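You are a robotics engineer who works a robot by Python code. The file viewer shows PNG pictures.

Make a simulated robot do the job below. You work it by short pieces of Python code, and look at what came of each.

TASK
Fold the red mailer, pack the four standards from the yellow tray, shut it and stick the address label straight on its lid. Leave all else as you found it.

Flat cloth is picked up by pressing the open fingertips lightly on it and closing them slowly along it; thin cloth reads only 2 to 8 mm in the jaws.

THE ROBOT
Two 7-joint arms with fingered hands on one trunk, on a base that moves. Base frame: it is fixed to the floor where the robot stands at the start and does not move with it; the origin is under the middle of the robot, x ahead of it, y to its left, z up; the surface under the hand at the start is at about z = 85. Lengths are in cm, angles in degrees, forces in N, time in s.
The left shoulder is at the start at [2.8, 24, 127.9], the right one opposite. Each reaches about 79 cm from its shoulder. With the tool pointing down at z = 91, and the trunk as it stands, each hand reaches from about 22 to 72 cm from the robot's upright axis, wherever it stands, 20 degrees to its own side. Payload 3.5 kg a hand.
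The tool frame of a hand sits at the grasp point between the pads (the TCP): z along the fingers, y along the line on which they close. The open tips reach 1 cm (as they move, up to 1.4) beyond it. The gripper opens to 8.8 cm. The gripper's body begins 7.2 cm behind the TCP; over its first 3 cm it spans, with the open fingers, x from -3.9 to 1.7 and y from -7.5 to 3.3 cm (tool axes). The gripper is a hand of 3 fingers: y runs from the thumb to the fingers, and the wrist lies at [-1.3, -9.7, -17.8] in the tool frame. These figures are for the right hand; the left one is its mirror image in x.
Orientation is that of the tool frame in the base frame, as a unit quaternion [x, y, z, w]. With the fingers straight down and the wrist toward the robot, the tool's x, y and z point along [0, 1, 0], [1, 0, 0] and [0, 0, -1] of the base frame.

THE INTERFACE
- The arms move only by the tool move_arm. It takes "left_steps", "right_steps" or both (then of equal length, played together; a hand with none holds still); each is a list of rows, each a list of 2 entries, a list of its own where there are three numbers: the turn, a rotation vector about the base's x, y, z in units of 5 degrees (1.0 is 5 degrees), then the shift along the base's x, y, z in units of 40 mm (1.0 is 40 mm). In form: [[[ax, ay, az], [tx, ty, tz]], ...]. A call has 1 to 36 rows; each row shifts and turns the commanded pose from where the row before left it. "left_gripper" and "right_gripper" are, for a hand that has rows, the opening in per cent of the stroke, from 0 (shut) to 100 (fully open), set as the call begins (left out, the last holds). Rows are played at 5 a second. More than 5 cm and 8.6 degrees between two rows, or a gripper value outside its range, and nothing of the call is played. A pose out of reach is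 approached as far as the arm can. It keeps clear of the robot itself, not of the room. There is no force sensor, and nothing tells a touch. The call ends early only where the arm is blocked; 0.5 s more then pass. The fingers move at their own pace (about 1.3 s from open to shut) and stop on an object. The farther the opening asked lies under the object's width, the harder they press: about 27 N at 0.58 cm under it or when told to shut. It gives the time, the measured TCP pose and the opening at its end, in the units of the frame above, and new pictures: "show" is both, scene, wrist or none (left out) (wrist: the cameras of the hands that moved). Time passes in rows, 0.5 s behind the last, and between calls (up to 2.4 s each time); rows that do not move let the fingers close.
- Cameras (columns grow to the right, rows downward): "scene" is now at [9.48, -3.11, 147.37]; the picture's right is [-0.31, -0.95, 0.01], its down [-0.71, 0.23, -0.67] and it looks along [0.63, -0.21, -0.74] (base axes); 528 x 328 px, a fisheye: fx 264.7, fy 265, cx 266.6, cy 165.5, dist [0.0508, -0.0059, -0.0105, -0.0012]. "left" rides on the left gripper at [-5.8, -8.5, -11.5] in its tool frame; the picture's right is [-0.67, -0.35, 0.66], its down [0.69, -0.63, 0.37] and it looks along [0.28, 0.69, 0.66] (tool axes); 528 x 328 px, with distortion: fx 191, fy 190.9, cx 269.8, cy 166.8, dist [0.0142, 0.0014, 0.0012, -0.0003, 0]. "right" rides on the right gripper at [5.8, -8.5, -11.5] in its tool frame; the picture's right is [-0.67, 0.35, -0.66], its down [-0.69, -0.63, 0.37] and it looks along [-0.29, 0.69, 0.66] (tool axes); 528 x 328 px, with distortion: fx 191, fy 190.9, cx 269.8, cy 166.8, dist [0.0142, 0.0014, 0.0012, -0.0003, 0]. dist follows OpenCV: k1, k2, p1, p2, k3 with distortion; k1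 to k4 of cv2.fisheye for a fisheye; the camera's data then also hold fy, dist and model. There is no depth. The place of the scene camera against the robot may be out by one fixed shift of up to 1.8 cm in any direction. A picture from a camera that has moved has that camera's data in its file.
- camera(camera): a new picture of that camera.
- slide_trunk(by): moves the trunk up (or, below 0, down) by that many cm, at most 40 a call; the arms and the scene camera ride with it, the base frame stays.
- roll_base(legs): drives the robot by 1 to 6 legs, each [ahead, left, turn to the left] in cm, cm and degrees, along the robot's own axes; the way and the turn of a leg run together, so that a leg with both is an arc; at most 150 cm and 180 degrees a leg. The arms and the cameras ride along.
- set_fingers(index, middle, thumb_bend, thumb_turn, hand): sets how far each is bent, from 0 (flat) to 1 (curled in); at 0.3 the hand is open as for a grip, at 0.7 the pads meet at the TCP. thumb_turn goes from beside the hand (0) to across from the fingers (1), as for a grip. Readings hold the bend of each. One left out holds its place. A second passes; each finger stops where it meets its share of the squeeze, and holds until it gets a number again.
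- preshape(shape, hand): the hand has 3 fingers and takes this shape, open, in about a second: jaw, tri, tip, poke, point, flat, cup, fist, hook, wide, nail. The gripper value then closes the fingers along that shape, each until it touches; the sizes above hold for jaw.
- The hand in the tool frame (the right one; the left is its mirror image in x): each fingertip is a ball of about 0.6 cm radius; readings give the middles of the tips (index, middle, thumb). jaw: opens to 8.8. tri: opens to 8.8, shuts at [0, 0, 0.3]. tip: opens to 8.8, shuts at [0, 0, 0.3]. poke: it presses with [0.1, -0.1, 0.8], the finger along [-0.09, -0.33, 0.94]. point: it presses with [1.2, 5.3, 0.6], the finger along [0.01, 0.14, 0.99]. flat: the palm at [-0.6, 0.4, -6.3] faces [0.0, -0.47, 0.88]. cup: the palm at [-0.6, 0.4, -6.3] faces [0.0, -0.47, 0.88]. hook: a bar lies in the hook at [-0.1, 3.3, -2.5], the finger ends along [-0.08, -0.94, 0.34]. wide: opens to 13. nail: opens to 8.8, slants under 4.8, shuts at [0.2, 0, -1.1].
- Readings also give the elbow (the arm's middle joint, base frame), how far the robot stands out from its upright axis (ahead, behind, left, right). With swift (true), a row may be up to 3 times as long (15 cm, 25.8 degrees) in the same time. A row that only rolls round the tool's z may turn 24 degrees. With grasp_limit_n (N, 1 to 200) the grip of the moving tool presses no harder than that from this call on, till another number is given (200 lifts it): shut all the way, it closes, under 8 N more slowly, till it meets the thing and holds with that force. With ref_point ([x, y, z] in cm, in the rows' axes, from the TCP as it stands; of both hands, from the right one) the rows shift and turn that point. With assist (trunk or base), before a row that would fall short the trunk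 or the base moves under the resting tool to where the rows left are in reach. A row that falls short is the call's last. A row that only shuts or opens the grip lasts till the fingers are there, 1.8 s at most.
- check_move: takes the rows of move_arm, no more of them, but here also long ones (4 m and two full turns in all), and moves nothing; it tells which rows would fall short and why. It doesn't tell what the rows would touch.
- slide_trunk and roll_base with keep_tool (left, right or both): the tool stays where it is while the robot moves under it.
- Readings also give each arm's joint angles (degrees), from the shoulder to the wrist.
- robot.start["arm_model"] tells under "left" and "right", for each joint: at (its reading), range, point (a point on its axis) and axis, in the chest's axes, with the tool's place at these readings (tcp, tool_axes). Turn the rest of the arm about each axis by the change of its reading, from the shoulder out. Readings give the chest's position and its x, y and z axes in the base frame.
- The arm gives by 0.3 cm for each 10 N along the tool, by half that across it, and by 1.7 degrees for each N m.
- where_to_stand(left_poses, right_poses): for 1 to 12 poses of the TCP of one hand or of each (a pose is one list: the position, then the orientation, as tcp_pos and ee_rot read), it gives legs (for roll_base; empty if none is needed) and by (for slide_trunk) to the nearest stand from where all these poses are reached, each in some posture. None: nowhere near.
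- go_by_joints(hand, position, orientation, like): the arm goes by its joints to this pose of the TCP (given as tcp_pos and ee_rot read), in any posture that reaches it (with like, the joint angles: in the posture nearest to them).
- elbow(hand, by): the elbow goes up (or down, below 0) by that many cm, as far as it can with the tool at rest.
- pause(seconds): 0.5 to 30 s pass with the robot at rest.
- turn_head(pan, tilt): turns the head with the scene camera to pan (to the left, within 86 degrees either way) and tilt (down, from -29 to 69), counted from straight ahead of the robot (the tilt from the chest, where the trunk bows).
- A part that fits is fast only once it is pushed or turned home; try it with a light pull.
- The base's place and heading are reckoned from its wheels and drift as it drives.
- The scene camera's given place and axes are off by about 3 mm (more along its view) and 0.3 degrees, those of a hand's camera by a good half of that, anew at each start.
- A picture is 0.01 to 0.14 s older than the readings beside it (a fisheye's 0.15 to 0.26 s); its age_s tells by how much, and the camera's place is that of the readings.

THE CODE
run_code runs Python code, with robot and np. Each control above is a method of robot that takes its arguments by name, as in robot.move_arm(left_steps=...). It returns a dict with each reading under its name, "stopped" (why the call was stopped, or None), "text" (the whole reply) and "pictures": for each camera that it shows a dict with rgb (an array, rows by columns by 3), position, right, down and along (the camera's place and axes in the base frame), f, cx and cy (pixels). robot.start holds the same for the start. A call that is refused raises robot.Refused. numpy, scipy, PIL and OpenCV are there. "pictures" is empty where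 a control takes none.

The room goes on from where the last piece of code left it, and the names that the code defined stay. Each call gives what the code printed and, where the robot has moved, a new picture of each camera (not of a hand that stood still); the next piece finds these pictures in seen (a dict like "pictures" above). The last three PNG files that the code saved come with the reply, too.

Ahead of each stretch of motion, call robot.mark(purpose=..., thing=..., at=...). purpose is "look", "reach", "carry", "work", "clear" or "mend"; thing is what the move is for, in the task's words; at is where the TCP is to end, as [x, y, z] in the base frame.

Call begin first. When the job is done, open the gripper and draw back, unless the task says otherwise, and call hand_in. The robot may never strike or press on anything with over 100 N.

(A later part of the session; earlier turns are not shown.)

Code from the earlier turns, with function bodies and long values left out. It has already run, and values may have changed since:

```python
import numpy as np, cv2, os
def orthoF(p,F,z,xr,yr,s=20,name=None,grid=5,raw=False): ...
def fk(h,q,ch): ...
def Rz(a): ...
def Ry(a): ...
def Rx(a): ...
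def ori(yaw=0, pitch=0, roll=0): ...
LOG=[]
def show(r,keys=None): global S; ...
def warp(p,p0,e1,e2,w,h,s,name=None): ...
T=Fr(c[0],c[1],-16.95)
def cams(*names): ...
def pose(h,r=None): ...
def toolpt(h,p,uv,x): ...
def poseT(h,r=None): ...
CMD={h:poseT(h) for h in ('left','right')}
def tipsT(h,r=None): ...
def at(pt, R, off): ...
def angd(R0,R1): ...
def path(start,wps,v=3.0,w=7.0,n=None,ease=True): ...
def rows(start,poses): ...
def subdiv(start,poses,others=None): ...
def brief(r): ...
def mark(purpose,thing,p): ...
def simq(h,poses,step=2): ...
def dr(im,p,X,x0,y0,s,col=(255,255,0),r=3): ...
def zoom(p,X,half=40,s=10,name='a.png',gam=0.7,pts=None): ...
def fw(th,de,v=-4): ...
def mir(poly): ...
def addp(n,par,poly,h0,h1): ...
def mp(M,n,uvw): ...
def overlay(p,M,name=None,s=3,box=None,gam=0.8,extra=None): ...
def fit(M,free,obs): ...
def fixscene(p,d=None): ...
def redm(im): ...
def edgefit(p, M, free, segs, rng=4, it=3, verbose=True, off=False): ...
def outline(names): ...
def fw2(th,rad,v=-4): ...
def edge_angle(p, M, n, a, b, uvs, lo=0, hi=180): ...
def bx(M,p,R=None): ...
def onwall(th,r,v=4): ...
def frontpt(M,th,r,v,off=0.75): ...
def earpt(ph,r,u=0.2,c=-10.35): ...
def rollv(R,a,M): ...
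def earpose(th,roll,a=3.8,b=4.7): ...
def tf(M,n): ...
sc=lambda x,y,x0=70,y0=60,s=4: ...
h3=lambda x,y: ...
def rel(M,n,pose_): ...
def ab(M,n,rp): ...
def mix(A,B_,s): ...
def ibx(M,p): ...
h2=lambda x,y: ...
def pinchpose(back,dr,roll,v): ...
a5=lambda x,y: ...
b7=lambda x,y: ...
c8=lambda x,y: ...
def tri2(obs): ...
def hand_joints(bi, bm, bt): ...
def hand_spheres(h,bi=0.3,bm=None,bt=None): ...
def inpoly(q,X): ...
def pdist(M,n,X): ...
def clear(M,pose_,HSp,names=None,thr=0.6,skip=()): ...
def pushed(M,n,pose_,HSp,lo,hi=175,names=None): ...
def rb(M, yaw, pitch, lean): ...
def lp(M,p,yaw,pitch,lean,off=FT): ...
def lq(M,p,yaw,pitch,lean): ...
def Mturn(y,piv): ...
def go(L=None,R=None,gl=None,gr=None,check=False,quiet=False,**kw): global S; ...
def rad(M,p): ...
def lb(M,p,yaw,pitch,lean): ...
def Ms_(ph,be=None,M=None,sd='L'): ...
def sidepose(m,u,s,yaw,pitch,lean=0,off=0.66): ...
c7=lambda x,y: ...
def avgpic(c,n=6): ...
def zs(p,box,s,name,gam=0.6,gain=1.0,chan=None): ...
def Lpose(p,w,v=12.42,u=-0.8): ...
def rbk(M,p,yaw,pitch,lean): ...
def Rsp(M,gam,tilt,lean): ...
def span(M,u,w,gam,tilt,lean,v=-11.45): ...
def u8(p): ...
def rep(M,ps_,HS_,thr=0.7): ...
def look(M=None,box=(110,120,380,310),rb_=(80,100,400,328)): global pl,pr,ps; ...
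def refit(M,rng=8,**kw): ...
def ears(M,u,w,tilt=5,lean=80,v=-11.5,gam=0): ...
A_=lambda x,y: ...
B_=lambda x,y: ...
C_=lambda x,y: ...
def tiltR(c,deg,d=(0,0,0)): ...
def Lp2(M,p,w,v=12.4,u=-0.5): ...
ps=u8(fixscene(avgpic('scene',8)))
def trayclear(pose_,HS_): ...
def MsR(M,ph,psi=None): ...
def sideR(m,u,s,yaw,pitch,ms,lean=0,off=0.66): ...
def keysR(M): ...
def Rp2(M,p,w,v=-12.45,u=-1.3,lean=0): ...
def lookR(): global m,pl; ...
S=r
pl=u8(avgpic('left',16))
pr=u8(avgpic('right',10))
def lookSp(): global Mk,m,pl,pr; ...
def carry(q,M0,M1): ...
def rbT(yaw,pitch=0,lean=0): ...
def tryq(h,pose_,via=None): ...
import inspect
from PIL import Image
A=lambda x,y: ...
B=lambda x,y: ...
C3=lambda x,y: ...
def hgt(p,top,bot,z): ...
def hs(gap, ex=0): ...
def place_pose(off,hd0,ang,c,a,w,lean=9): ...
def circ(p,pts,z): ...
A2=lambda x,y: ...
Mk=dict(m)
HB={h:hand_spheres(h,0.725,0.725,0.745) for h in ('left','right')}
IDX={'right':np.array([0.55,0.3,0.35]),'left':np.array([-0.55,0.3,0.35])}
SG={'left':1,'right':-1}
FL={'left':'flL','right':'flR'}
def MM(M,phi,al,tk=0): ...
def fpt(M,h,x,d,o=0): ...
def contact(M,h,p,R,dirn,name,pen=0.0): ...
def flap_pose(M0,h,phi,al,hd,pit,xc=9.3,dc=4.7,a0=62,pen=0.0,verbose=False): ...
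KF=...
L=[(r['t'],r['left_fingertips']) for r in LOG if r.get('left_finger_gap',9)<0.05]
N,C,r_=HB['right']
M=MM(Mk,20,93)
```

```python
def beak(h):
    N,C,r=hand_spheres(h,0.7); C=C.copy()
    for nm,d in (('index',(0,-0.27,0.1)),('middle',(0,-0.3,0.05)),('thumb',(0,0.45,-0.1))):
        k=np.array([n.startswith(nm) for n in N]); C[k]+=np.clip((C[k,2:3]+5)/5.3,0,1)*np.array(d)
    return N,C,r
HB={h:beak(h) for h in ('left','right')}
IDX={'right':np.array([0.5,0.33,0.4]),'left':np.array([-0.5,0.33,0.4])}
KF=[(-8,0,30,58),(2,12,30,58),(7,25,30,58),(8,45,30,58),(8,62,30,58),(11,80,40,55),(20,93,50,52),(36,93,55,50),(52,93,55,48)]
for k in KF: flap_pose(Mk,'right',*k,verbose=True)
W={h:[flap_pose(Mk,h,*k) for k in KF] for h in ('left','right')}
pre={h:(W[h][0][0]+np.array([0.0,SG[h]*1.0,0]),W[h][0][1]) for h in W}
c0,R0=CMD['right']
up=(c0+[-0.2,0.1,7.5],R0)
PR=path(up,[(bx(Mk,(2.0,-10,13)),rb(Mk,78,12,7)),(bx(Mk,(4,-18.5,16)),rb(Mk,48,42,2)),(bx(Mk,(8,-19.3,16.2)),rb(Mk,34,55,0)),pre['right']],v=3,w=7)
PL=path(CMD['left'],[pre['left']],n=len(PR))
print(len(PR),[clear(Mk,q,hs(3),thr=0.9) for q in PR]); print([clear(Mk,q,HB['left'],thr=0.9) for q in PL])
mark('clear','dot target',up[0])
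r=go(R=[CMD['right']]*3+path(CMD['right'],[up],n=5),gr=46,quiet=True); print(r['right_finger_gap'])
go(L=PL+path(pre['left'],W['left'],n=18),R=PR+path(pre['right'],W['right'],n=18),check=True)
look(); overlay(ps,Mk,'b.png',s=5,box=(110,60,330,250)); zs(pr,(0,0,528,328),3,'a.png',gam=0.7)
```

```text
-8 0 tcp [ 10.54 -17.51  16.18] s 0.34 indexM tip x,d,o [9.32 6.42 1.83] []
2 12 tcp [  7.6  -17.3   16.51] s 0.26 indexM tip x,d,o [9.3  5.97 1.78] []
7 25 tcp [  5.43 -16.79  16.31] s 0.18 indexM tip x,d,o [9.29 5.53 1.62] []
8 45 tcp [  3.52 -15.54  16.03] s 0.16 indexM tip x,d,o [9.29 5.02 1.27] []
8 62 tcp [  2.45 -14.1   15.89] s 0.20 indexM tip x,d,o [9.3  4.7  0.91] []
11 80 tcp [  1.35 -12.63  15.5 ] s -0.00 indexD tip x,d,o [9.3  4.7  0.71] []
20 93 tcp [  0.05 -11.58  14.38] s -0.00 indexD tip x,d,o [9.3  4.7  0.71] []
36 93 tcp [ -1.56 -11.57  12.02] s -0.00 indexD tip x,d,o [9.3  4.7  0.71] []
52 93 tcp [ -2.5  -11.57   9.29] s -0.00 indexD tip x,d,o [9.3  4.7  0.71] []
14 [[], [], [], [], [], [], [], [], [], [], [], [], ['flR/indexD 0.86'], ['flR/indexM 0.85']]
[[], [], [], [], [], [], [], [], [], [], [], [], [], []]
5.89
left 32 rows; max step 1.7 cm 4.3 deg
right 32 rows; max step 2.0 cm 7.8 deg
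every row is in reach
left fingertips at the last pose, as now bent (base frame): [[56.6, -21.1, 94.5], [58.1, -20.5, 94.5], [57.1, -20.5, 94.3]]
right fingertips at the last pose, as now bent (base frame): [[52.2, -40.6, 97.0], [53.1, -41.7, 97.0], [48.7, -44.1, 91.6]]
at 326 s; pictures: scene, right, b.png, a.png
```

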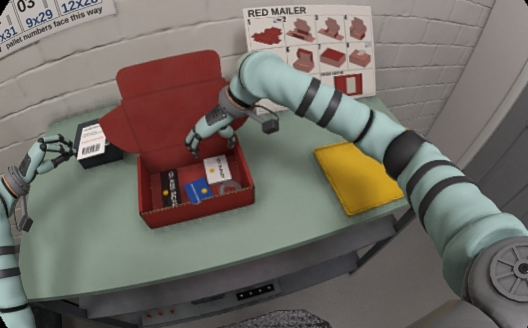

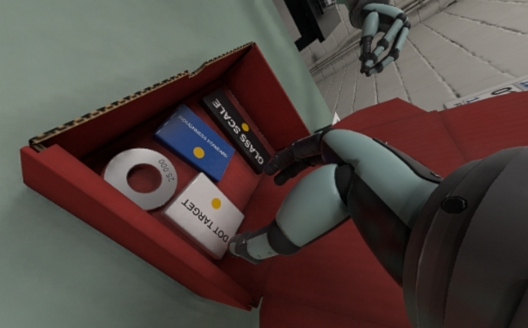

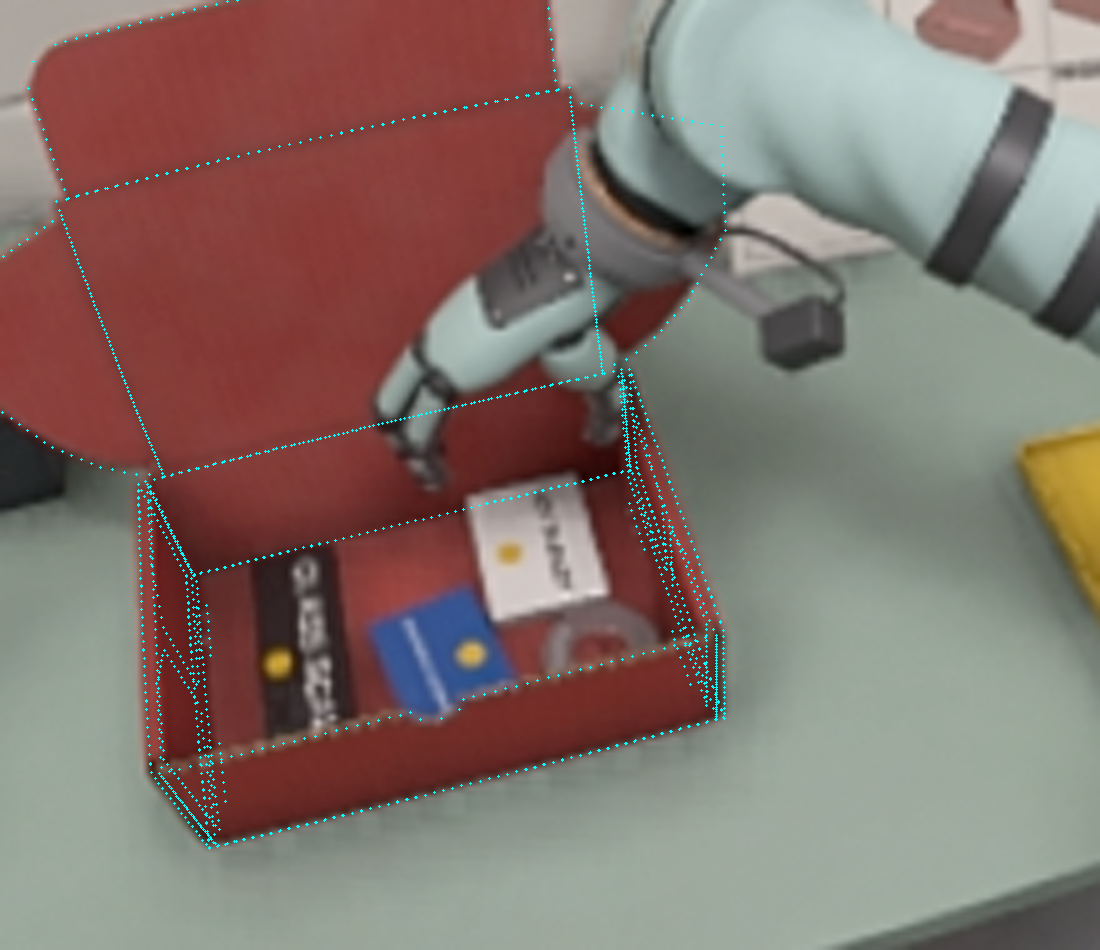

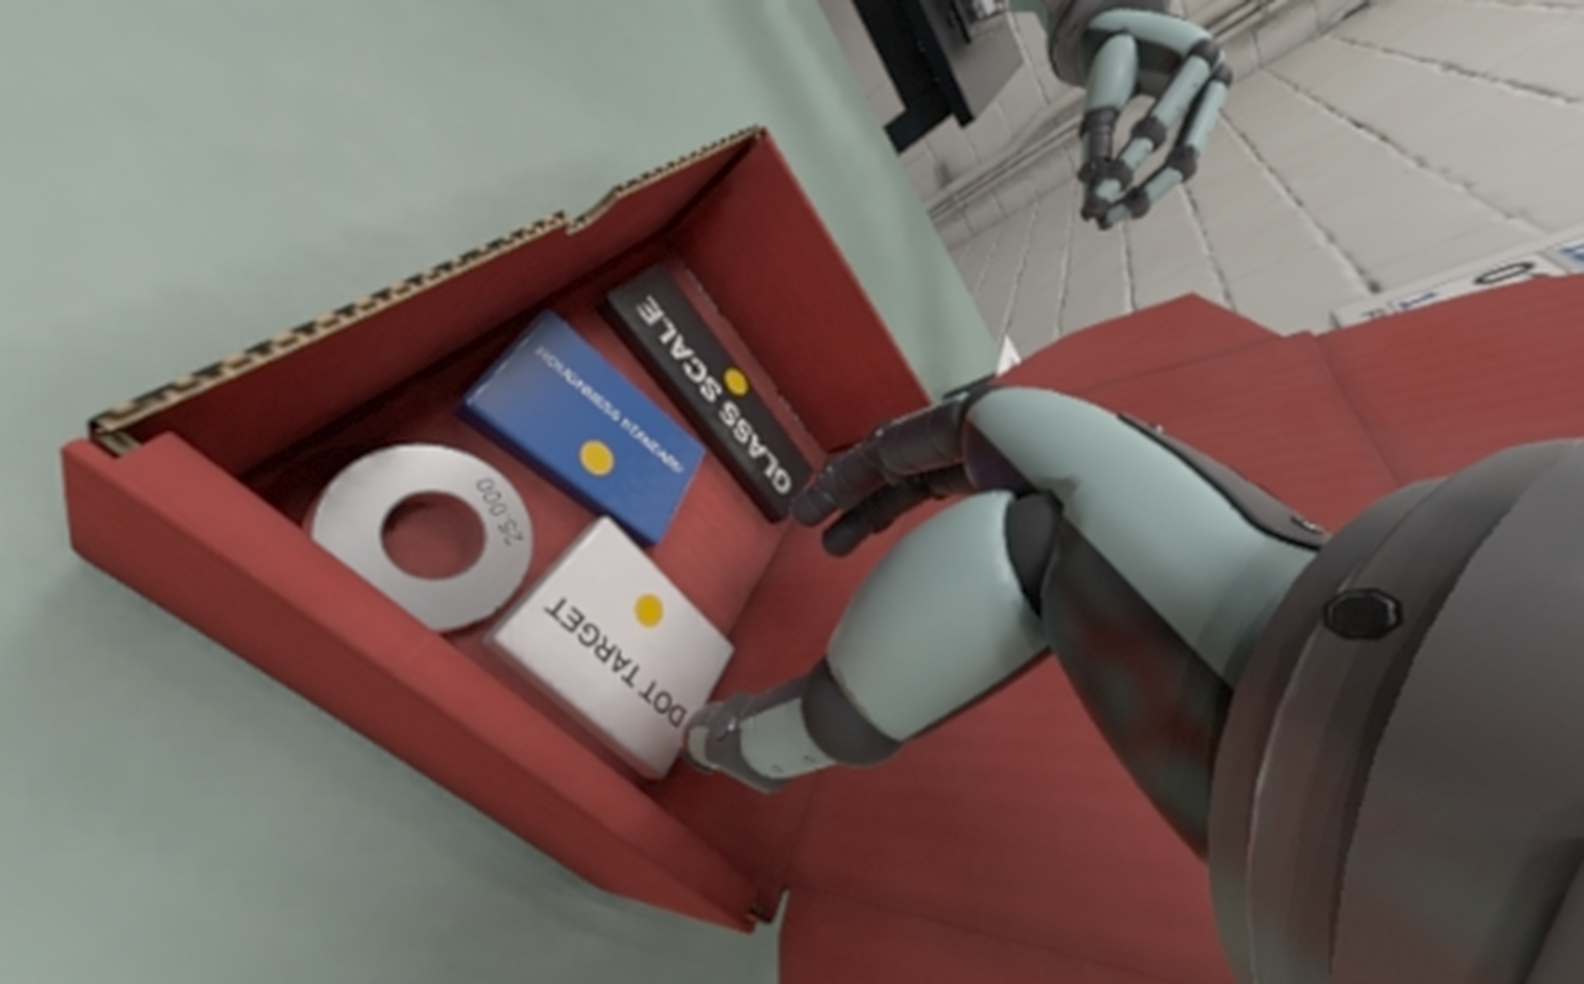

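```python
orthoF(pr,T,1.55,(-6,12),(-12,13),s=36,name='c.png')
mark('reach','side flaps of the mailer lid',pre['right'][0])
r=go(L=PL,R=PR,gl=0,gr=0,grasp_limit_n=200)
look(); m=edgefit(ps,Mk,['u','v','yaw','back','lid'],outline(['tuck','flL','flR'])+[('base',(-7.5,-11),(-7.5,11))],rng=8,it=5)
overlay(ps,m,'b.png',s=5,box=(60,40,330,250))
a=overlay(pr,m,s=2); b=overlay(pl,m,s=2); Image.fromarray(np.vstack([b,a])).save('a.png')
for h in W: print(h,clear(m,poseT(h),HB[h],thr=1.5))
```

```text
t 329.4 stopped: None
left tcp [13.24 19.4  16.36] err [-0.19 -0.14  0.18] ang 0.3 gap 0.0 q [ 23.  13.   8. 105.  74. -44. -29.]
    tips [[13.04, 18.92, 16.0], [14.18, 19.99, 16.52], [13.48, 19.52, 16.63]] bend [0.72, 0.71, 0.7, 1.0]
right tcp [ 13.83 -17.6   16.54] err [-0.09 -0.12  0.36] ang 0.4 gap 0.0 q [ 24.  25.  -2. 104.  71. -31. -23.]
    tips [[13.67, -17.09, 16.23], [14.47, -18.31, 16.5], [13.97, -17.68, 16.53]] bend [0.72, 0.72, 0.75, 1.0]
{'u': 3.18, 'v': 0.88, 'yaw': 0.89, 'back': 89.14, 'lid': -7.21} n 132 rms 0.42 [0. 0. 0.]
left ['flL/indexM 0.80']
right ['flR/indexM 1.07']
at 330 s; pictures: scene, right, left, c.png, b.png, a.png
```

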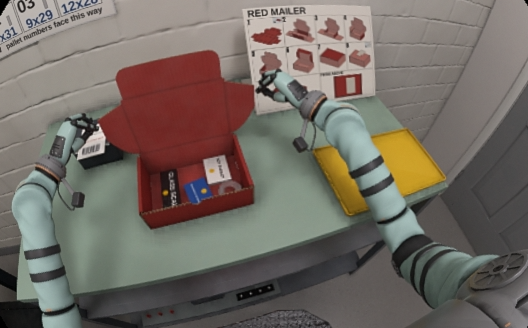

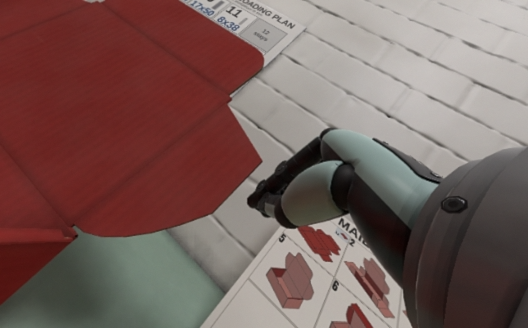

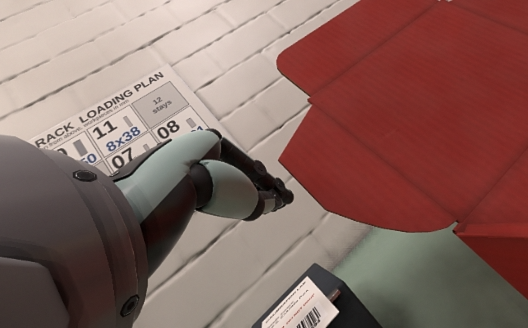

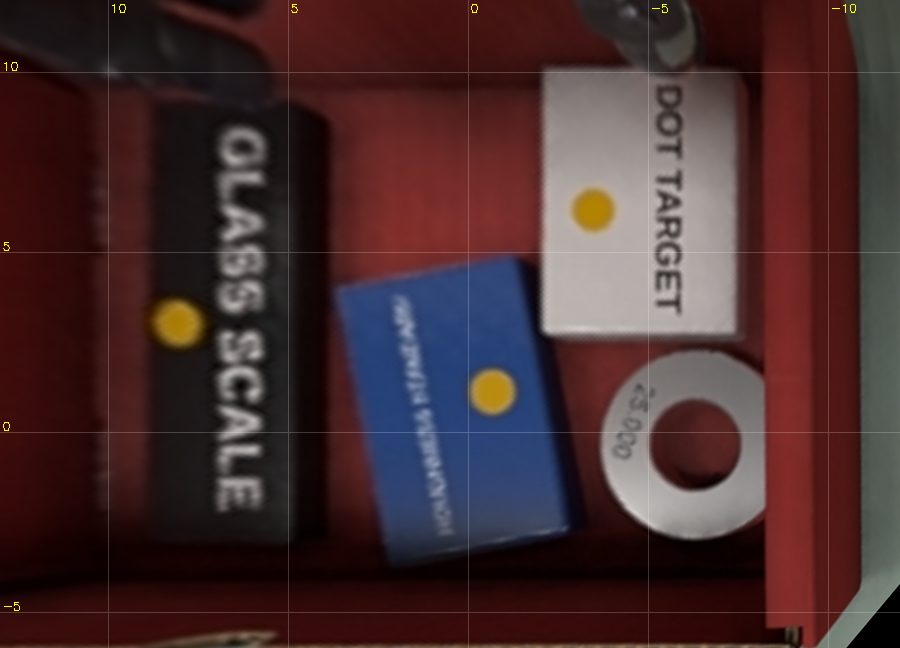

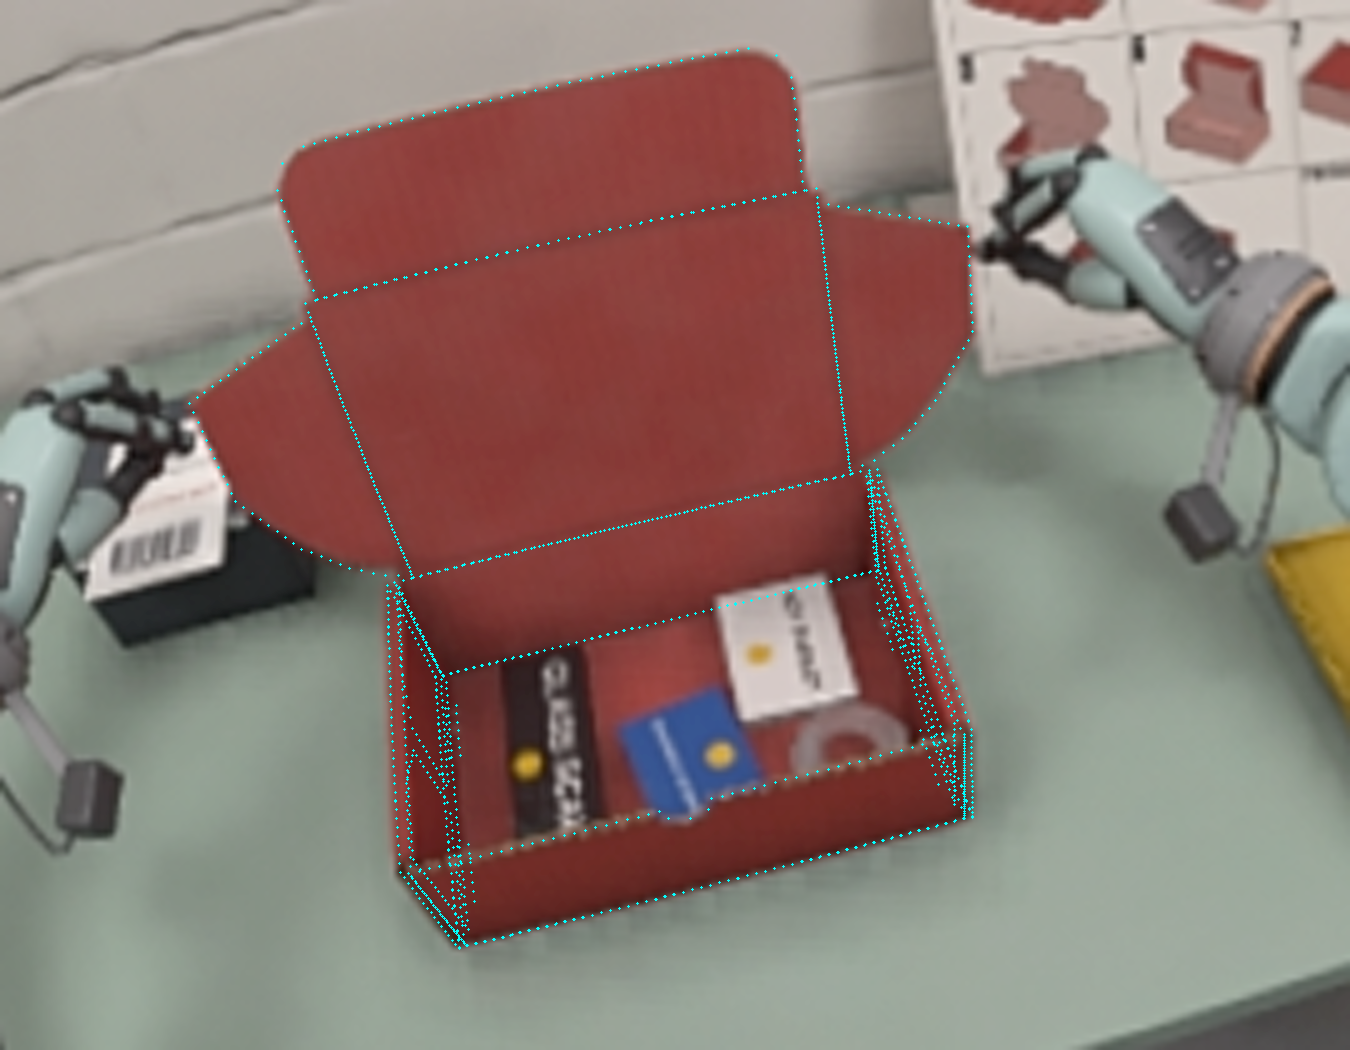

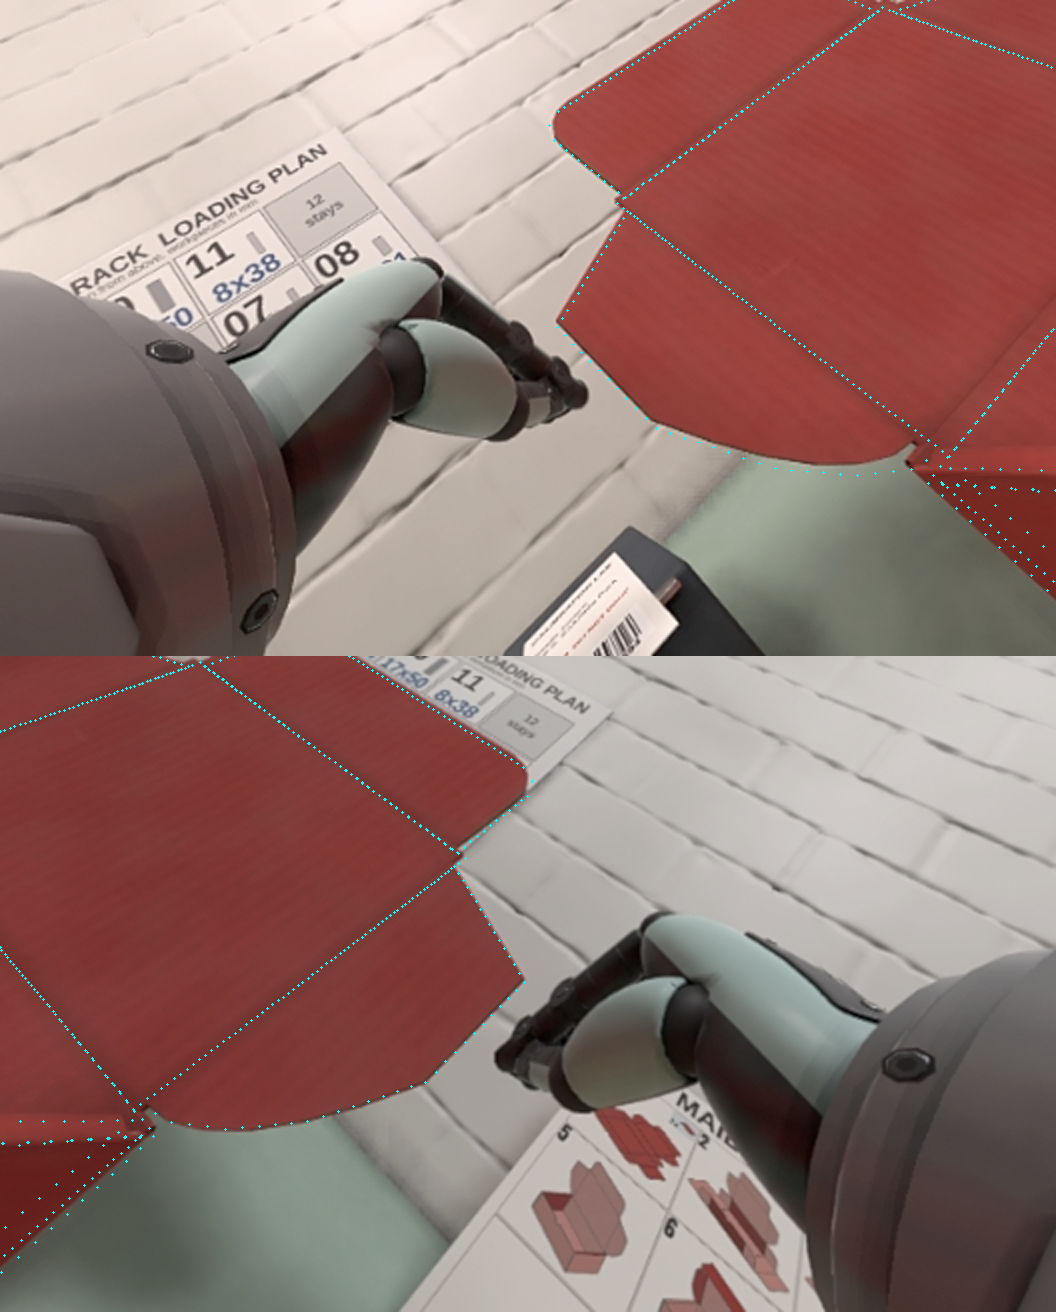

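```python
pl_b=pl; Mk=dict(m)
for h in W:
    print(h,S[h+'_fingertips'])
    for k in KF[:5]:
        p,R=flap_pose(Mk,h,*k); M=MM(Mk,k[0],k[1]); N,C,r_=HB[h]; X=p+C@R.T; d=pdist(M,FL[h],X)-r_
        Rf,t=tf(M,FL[h]); L=(X-t)@Rf; i=d.argmin(); j=np.where(np.char.startswith(N,'thumb'),d,9).argmin()
        print(k[:2],N[i],'x %.1f'%(L[i,0]-14.6),'thumb gap %.2f x %.1f'%(d[j],L[j,0]-14.6))
```

```text
left [[-0.51, -0.27, 0.24], [0.98, 0.42, 0.36], [0.22, 0.31, -0.02]]
(-8, 0) indexM x 11.0 thumb gap 0.86 x 9.1
(2, 12) indexM x 11.5 thumb gap 0.76 x 9.3
(7, 25) indexM x 11.6 thumb gap 0.66 x 9.4
(8, 45) indexM x 11.6 thumb gap 0.62 x 9.4
(8, 62) indexM x 11.6 thumb gap 0.66 x 9.4
right [[0.52, -0.2, 0.27], [-0.94, 0.06, 0.17], [-0.14, 0.03, 0.07]]
(-8, 0) indexM x 11.0 thumb gap 0.86 x 9.1
(2, 12) indexM x 11.5 thumb gap 0.76 x 9.3
(7, 25) indexM x 11.6 thumb gap 0.66 x 9.4
(8, 45) indexM x 11.6 thumb gap 0.62 x 9.4
(8, 62) indexM x 11.6 thumb gap 0.66 x 9.4
at 330 s; pictures: none, as the robot has not moved
```

```python
def beak(h,r=None):
    r=r or S; N,C,rr=hand_spheres(h,0.7); C=C.copy(); tips=np.array(r[h+'_fingertips'])
    for i,nm in enumerate(('index','middle','thumb')):
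        k=np.array([n.startswith(nm) for n in N]); d=tips[i]-C[N==nm+'D'][-1]
        C[k]+=np.clip((C[k,2:3]+6)/6.3,0,1)*d
    return N,C,rr
HB={h:beak(h) for h in W}; IDX={h:np.array(S[h+'_fingertips'][0]) for h in W}
KF=[(-8,0,30,60),(2,12,30,62),(7,25,30,62),(8,45,30,62),(8,62,30,62),(11,80,40,57),(20,93,50,53),(36,93,55,50),(52,93,55,48)]
kw=dict(xc=8.2,dc=4.8)
for h in W:
    for k in KF[:6]:
        p,R=flap_pose(Mk,h,*k,**kw,verbose=True); M=MM(Mk,k[0],k[1]); N,C,r_=HB[h]; X=p+C@R.T; d=pdist(M,FL[h],X)-r_
        Rf,t=tf(M,FL[h]); L=(X-t)@Rf; i=d.argmin(); print('     x %.1f'%(L[i,0]-14.6))
ERR={h:poseT(h)[0]-CMD[h][0] for h in W}
def kp(h,k,pen,M=None): 
    p,R=flap_pose(M or Mk,h,*k,**kw,pen=pen); return p-ERR[h]*0.8,R
PEN=[0.1,0.25,0.3,0.35,0.35]
P={h:path(CMD[h],[kp(h,k,pe) for k,pe in zip(KF[:4],PEN)],n=12) for h in W}
mark('work','fold the side flaps of the mailer lid in',P['right'][-1][0])
r=go(L=P['left'],R=P['right'])
look(); M1=MM(Mk,8,45)
overlay(ps,M1,'b.png',s=5,box=(60,40,330,250))
a=overlay(pr,M1,s=2); b=overlay(pl,M1,s=2); Image.fromarray(np.vstack([b,a])).save('a.png')
```

```text
-8 0 tcp [10.65 17.32 15.52] s 0.32 indexM tip x,d,o [8.22 6.45 1.73] []
     x 10.0
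2 12 tcp [ 7.91 17.14 15.83] s 0.26 indexM tip x,d,o [8.2  6.04 1.7 ] []
     x 10.4
7 25 tcp [ 5.86 16.66 15.63] s 0.22 indexP tip x,d,o [8.19 5.64 1.59] []
     x 11.2
8 45 tcp [ 3.97 15.43 15.35] s 0.22 indexP tip x,d,o [8.18 5.13 1.3 ] []
     x 11.2
8 62 tcp [ 2.88 13.96 15.21] s 0.22 indexP tip x,d,o [8.2  4.8  0.93] []
     x 11.2
11 80 tcp [ 1.81 12.36 14.8 ] s -0.00 indexD tip x,d,o [8.2  4.8  0.71] []
     x 8.2
-8 0 tcp [ 10.61 -17.36  15.48] s 0.32 indexM tip x,d,o [8.22 6.45 1.73] []
     x 9.9
2 12 tcp [  7.86 -17.16  15.78] s 0.24 indexM tip x,d,o [8.2  6.02 1.69] []
     x 10.4
7 25 tcp [  5.8  -16.68  15.58] s 0.20 indexM tip x,d,o [8.19 5.62 1.57] []
     x 10.8
8 45 tcp [  3.92 -15.47  15.3 ] s 0.22 indexP tip x,d,o [8.18 5.13 1.3 ] []
     x 11.2
8 62 tcp [  2.84 -14.    15.16] s 0.22 indexM tip x,d,o [8.2  4.8  0.93] []
     x 11.2
11 80 tcp [  1.77 -12.41  14.75] s -0.00 indexD tip x,d,o [8.2  4.8  0.71] []
     x 8.2
t 332.5 stopped: None
left tcp [ 6.74 16.1  15.43] err [-0.15 -0.07  0.23] ang 0.5 gap 0.0 q [ 11.  12.   1. 118.  68. -34. -29.]
    tips [[6.45, 15.85, 15.04], [7.56, 16.88, 15.41], [6.98, 16.18, 16.25]] bend [0.73, 0.72, 0.71, 1.0]
right tcp [  7.15 -14.19  15.33] err [-0.09 -0.06  0.32] ang 0.4 gap 0.0 q [ 12.  17.  -4. 117.  65. -28. -26.]
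    tips [[6.91, -13.74, 14.94], [7.85, -14.99, 15.24], [7.31, -14.32, 15.44]] bend [0.72, 0.72, 0.76, 1.0]
at 333 s; pictures: scene, right, left, b.png, a.png
```

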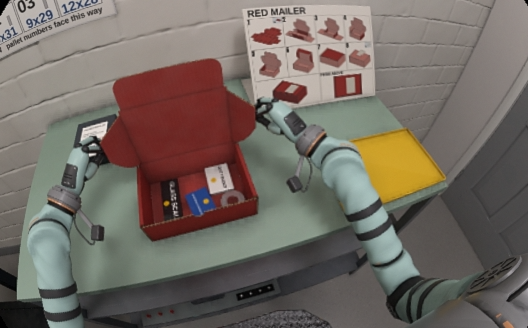

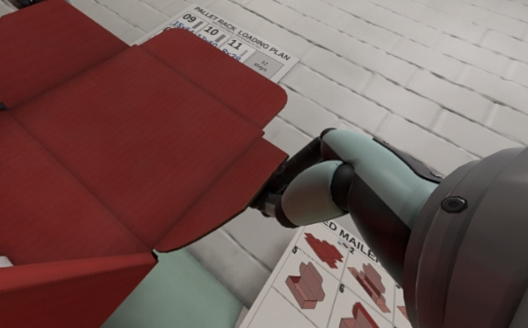

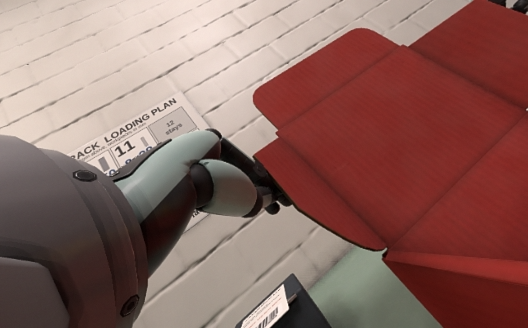

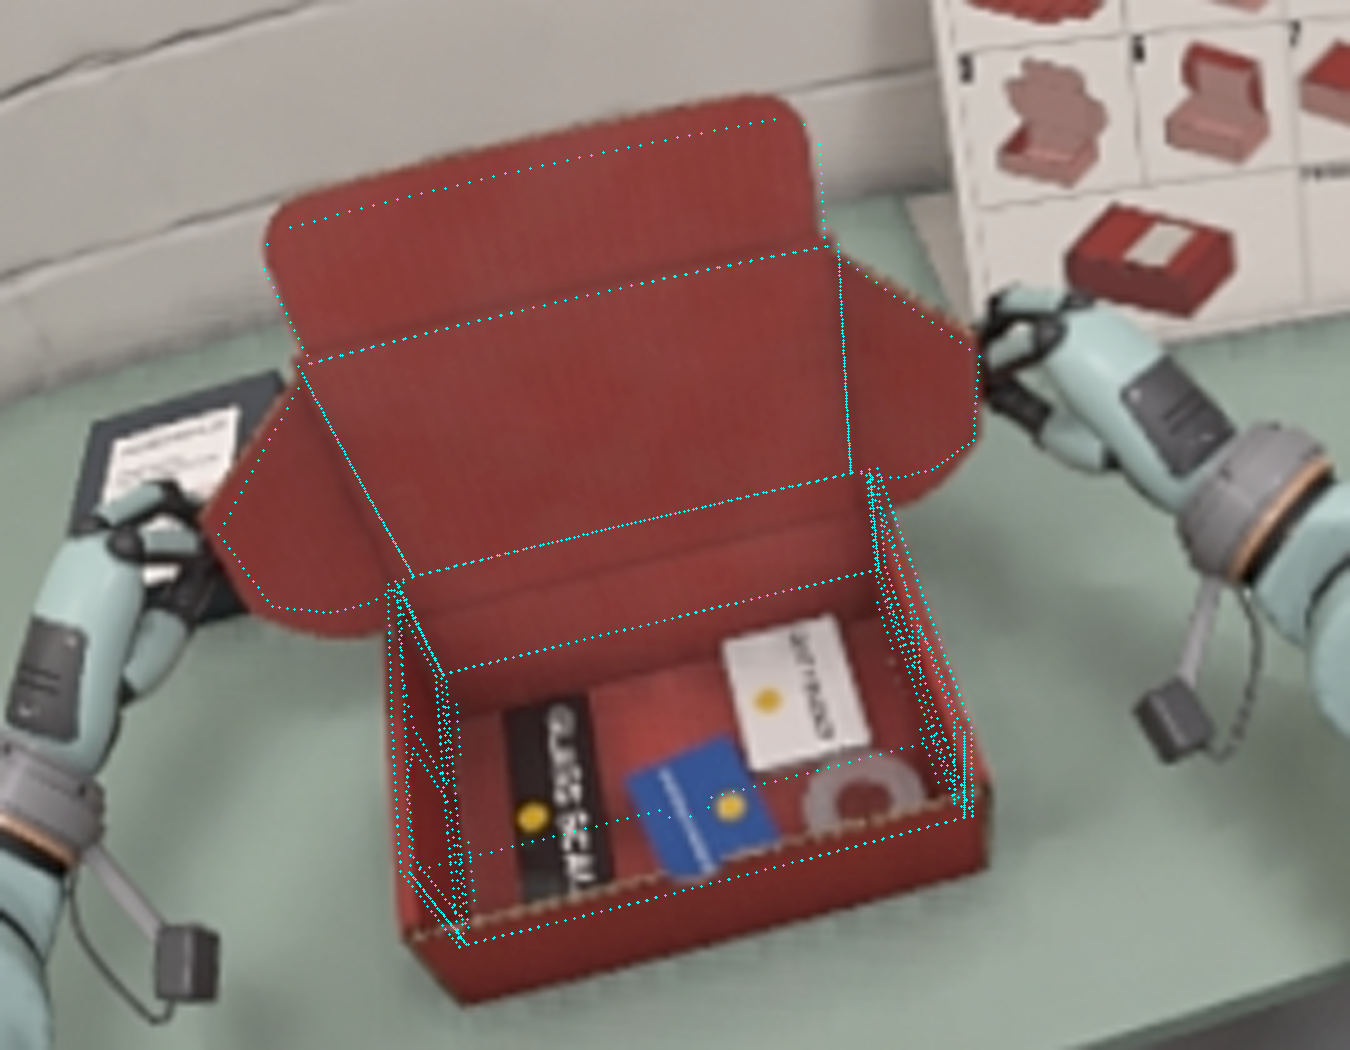

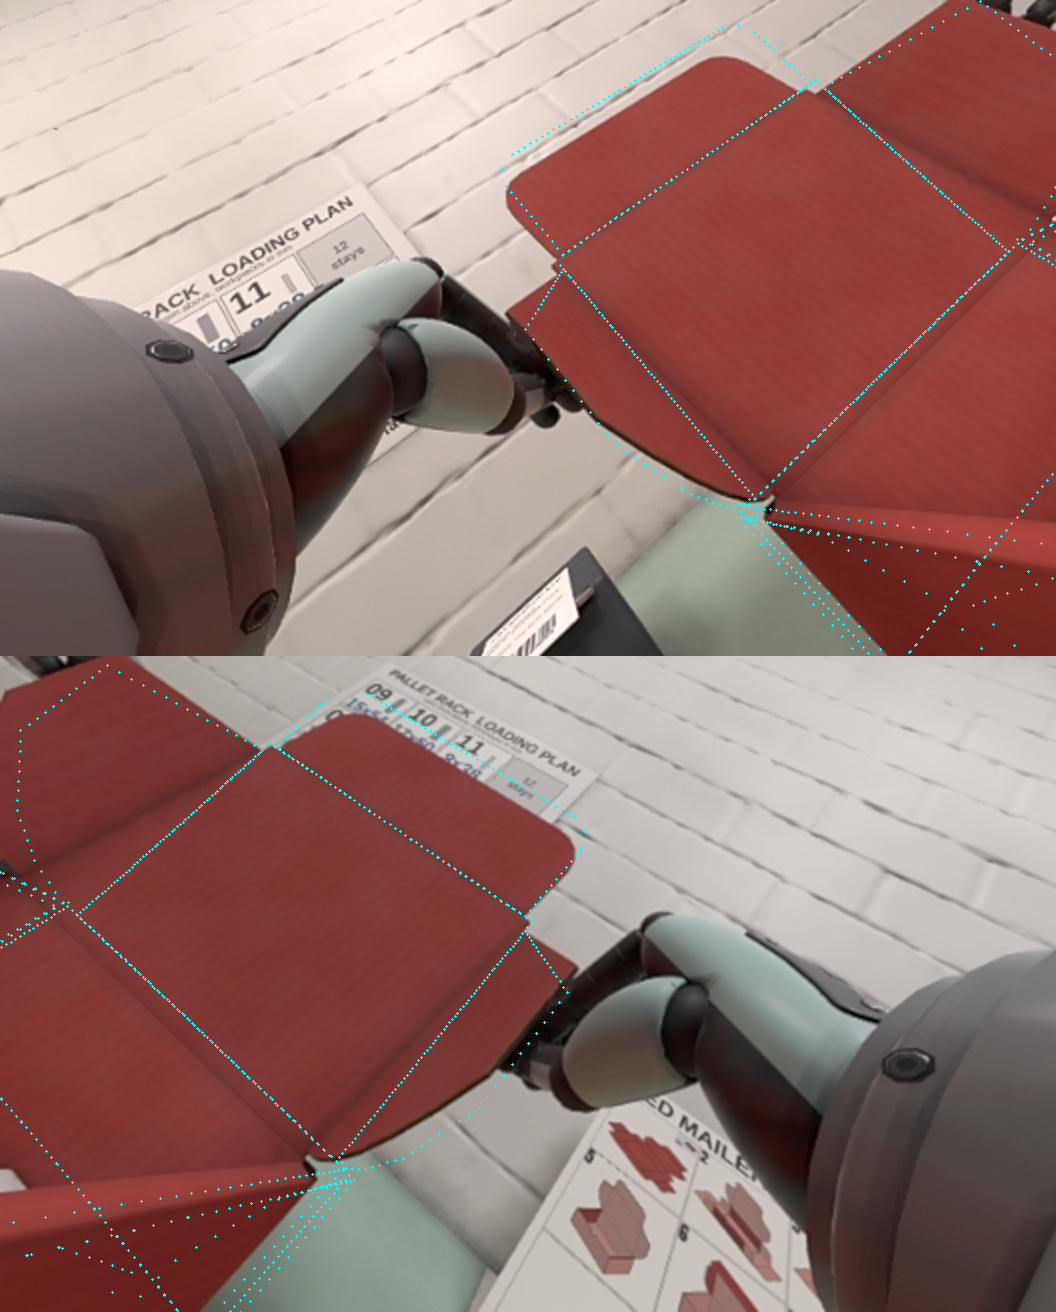

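```python
segs=outline(['tuck','flL','flR'])+[('base',(-7.5,-11),(-7.5,11))]
m=dict(MM(Mk,-2,45),u=0.6,tuck=0)
m=edgefit(ps,m,['u','v','yaw','lid','flL','flR'],segs,rng=6,it=6)
m=edgefit(ps,m,['u','v','yaw','lid','flL','flR','tuck'],segs,rng=3,it=4)
overlay(ps,m,'b.png',s=5,box=(60,40,330,250))
a=overlay(pr,m,s=2); b=overlay(pl,m,s=2); Image.fromarray(np.vstack([b,a])).save('a.png')
HB={h:beak(h) for h in W}
for h in W:
    p,R=poseT(h); Rf,t=tf(m,FL[h]); L=(tipsT(h)-t)@Rf
    print(h,clear(m,(p,R),HB[h],thr=0.8),np.c_[L[:,0]-14.6,abs(L[:,1])-10.4,-L[:,2]].round(2).tolist(),S[h+'_fingertips'])
```

```text
{'u': 0.37, 'v': 0.98, 'yaw': 1.36, 'lid': -3.79, 'flL': 37.32, 'flR': 42.02} n 130 rms 0.52 [0. 0. 0.]
{'u': 0.38, 'v': 0.97, 'yaw': 1.32, 'lid': -3.0, 'flL': 36.26, 'flR': 41.02, 'tuck': -3.02} n 130 rms 0.51 [0. 0. 0.]
left ['flL/indexP -0.75'] [[7.67, 4.51, 1.18], [8.12, 4.66, 2.67], [8.91, 4.49, 1.73]] [[-0.36, -0.41, 0.07], [1.08, 0.14, 0.3], [0.18, 0.8, -0.24]]
right ['flR/indexP -0.40'] [[7.56, 4.62, 1.48], [7.92, 5.0, 2.98], [8.08, 4.84, 2.13]] [[0.5, -0.33, 0.21], [-1.05, 0.02, 0.21], [-0.2, 0.13, 0.01]]
at 333 s; pictures: b.png, a.png
```

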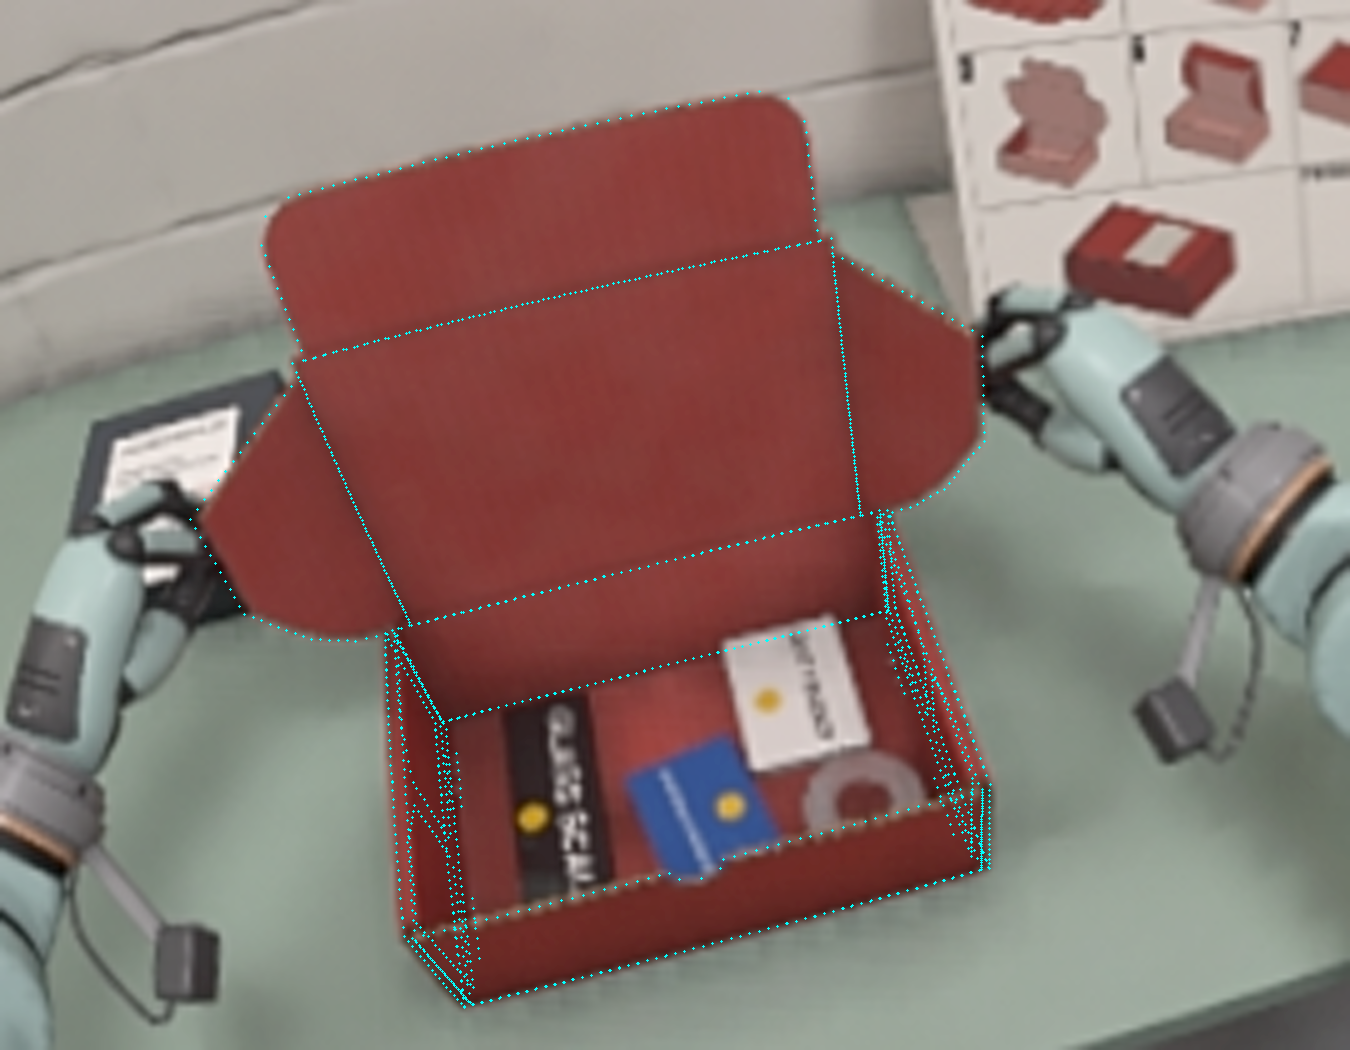

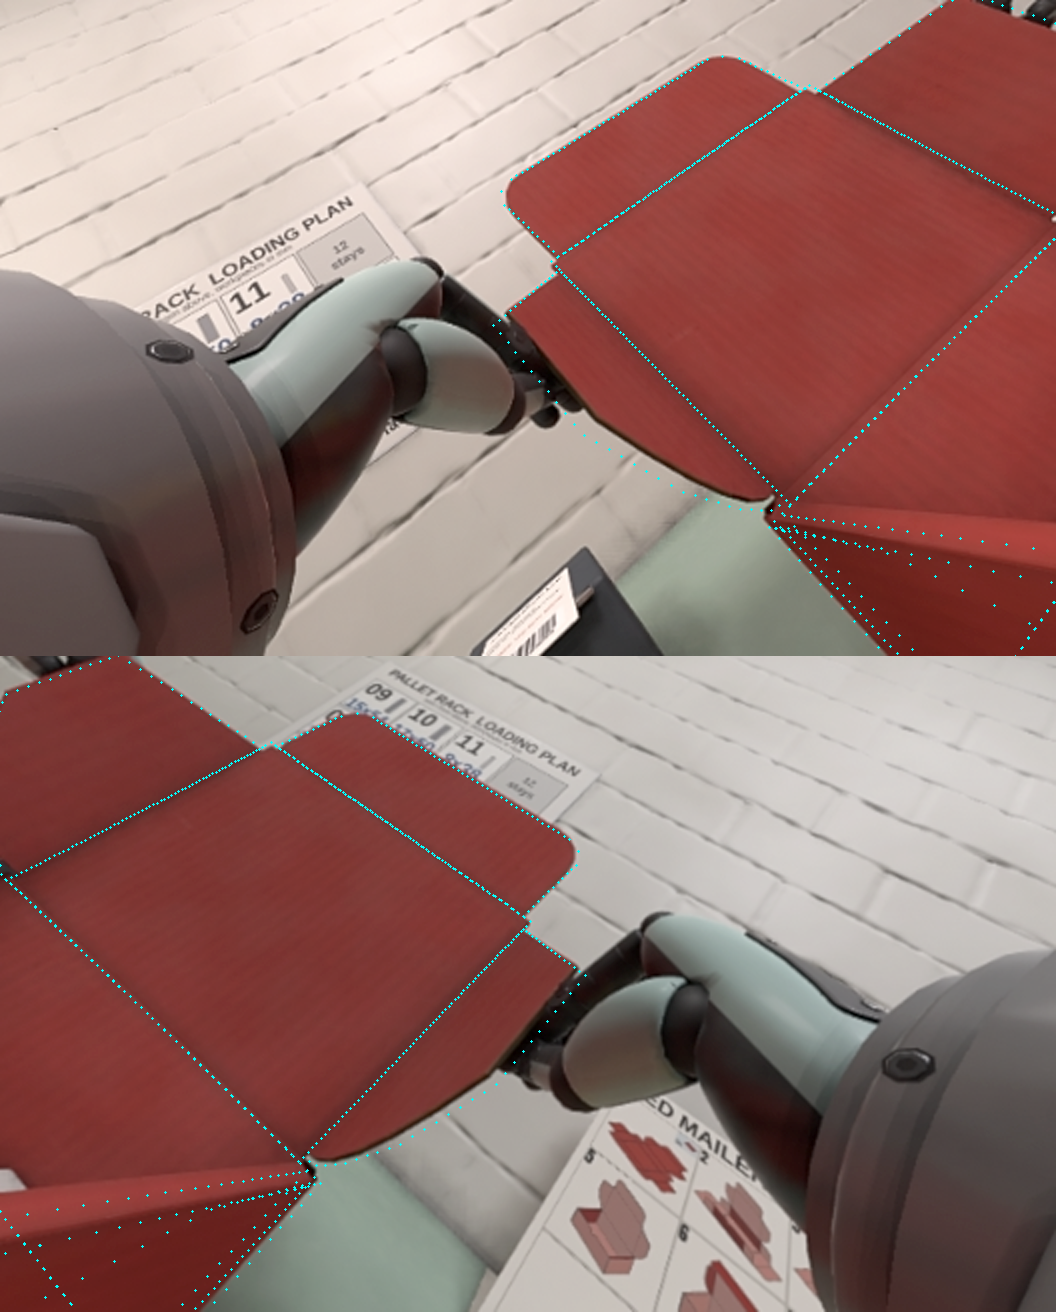

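```python
mL=edgefit(pl,m,['flL'],outline(['flL']),rng=10,it=5); mR=edgefit(pr,m,['flR'],outline(['flR']),rng=8,it=5)
m['flL']=mL['flL']; m['flR']=mR['flR']
zs(pl,(340,210,440,290),10,'a.png',gam=0.7); zs(pr,(110,210,210,290),10,'b.png',gam=0.7)
a=overlay(pl,m,s=6,box=(200,110,340,250)); b=overlay(pr,m,s=6,box=(200,110,340,250)); Image.fromarray(np.hstack([a,b])).save('c.png')
for h in W:
    p,R=poseT(h); Rf,t=tf(m,FL[h]); L=(tipsT(h)-t)@Rf
    print(h,clear(m,(p,R),HB[h],thr=0.8),np.c_[L[:,0]-14.6,abs(L[:,1])-10.4,-L[:,2]].round(2).tolist())
```

```text
{'flL': 43.39} n 21 rms 1.30 [0. 0. 0.]
{'flR': 45.31} n 21 rms 0.76 [0. 0. 0.]
left ['flL/indexP -0.26'] [[7.67, 4.33, 1.73], [8.12, 4.29, 3.22], [8.91, 4.24, 2.28]]
right ['flR/indexP 0.02'] [[7.56, 4.5, 1.82], [7.92, 4.76, 3.35], [8.08, 4.67, 2.48]]
at 333 s; pictures: a.png, b.png, c.png
```

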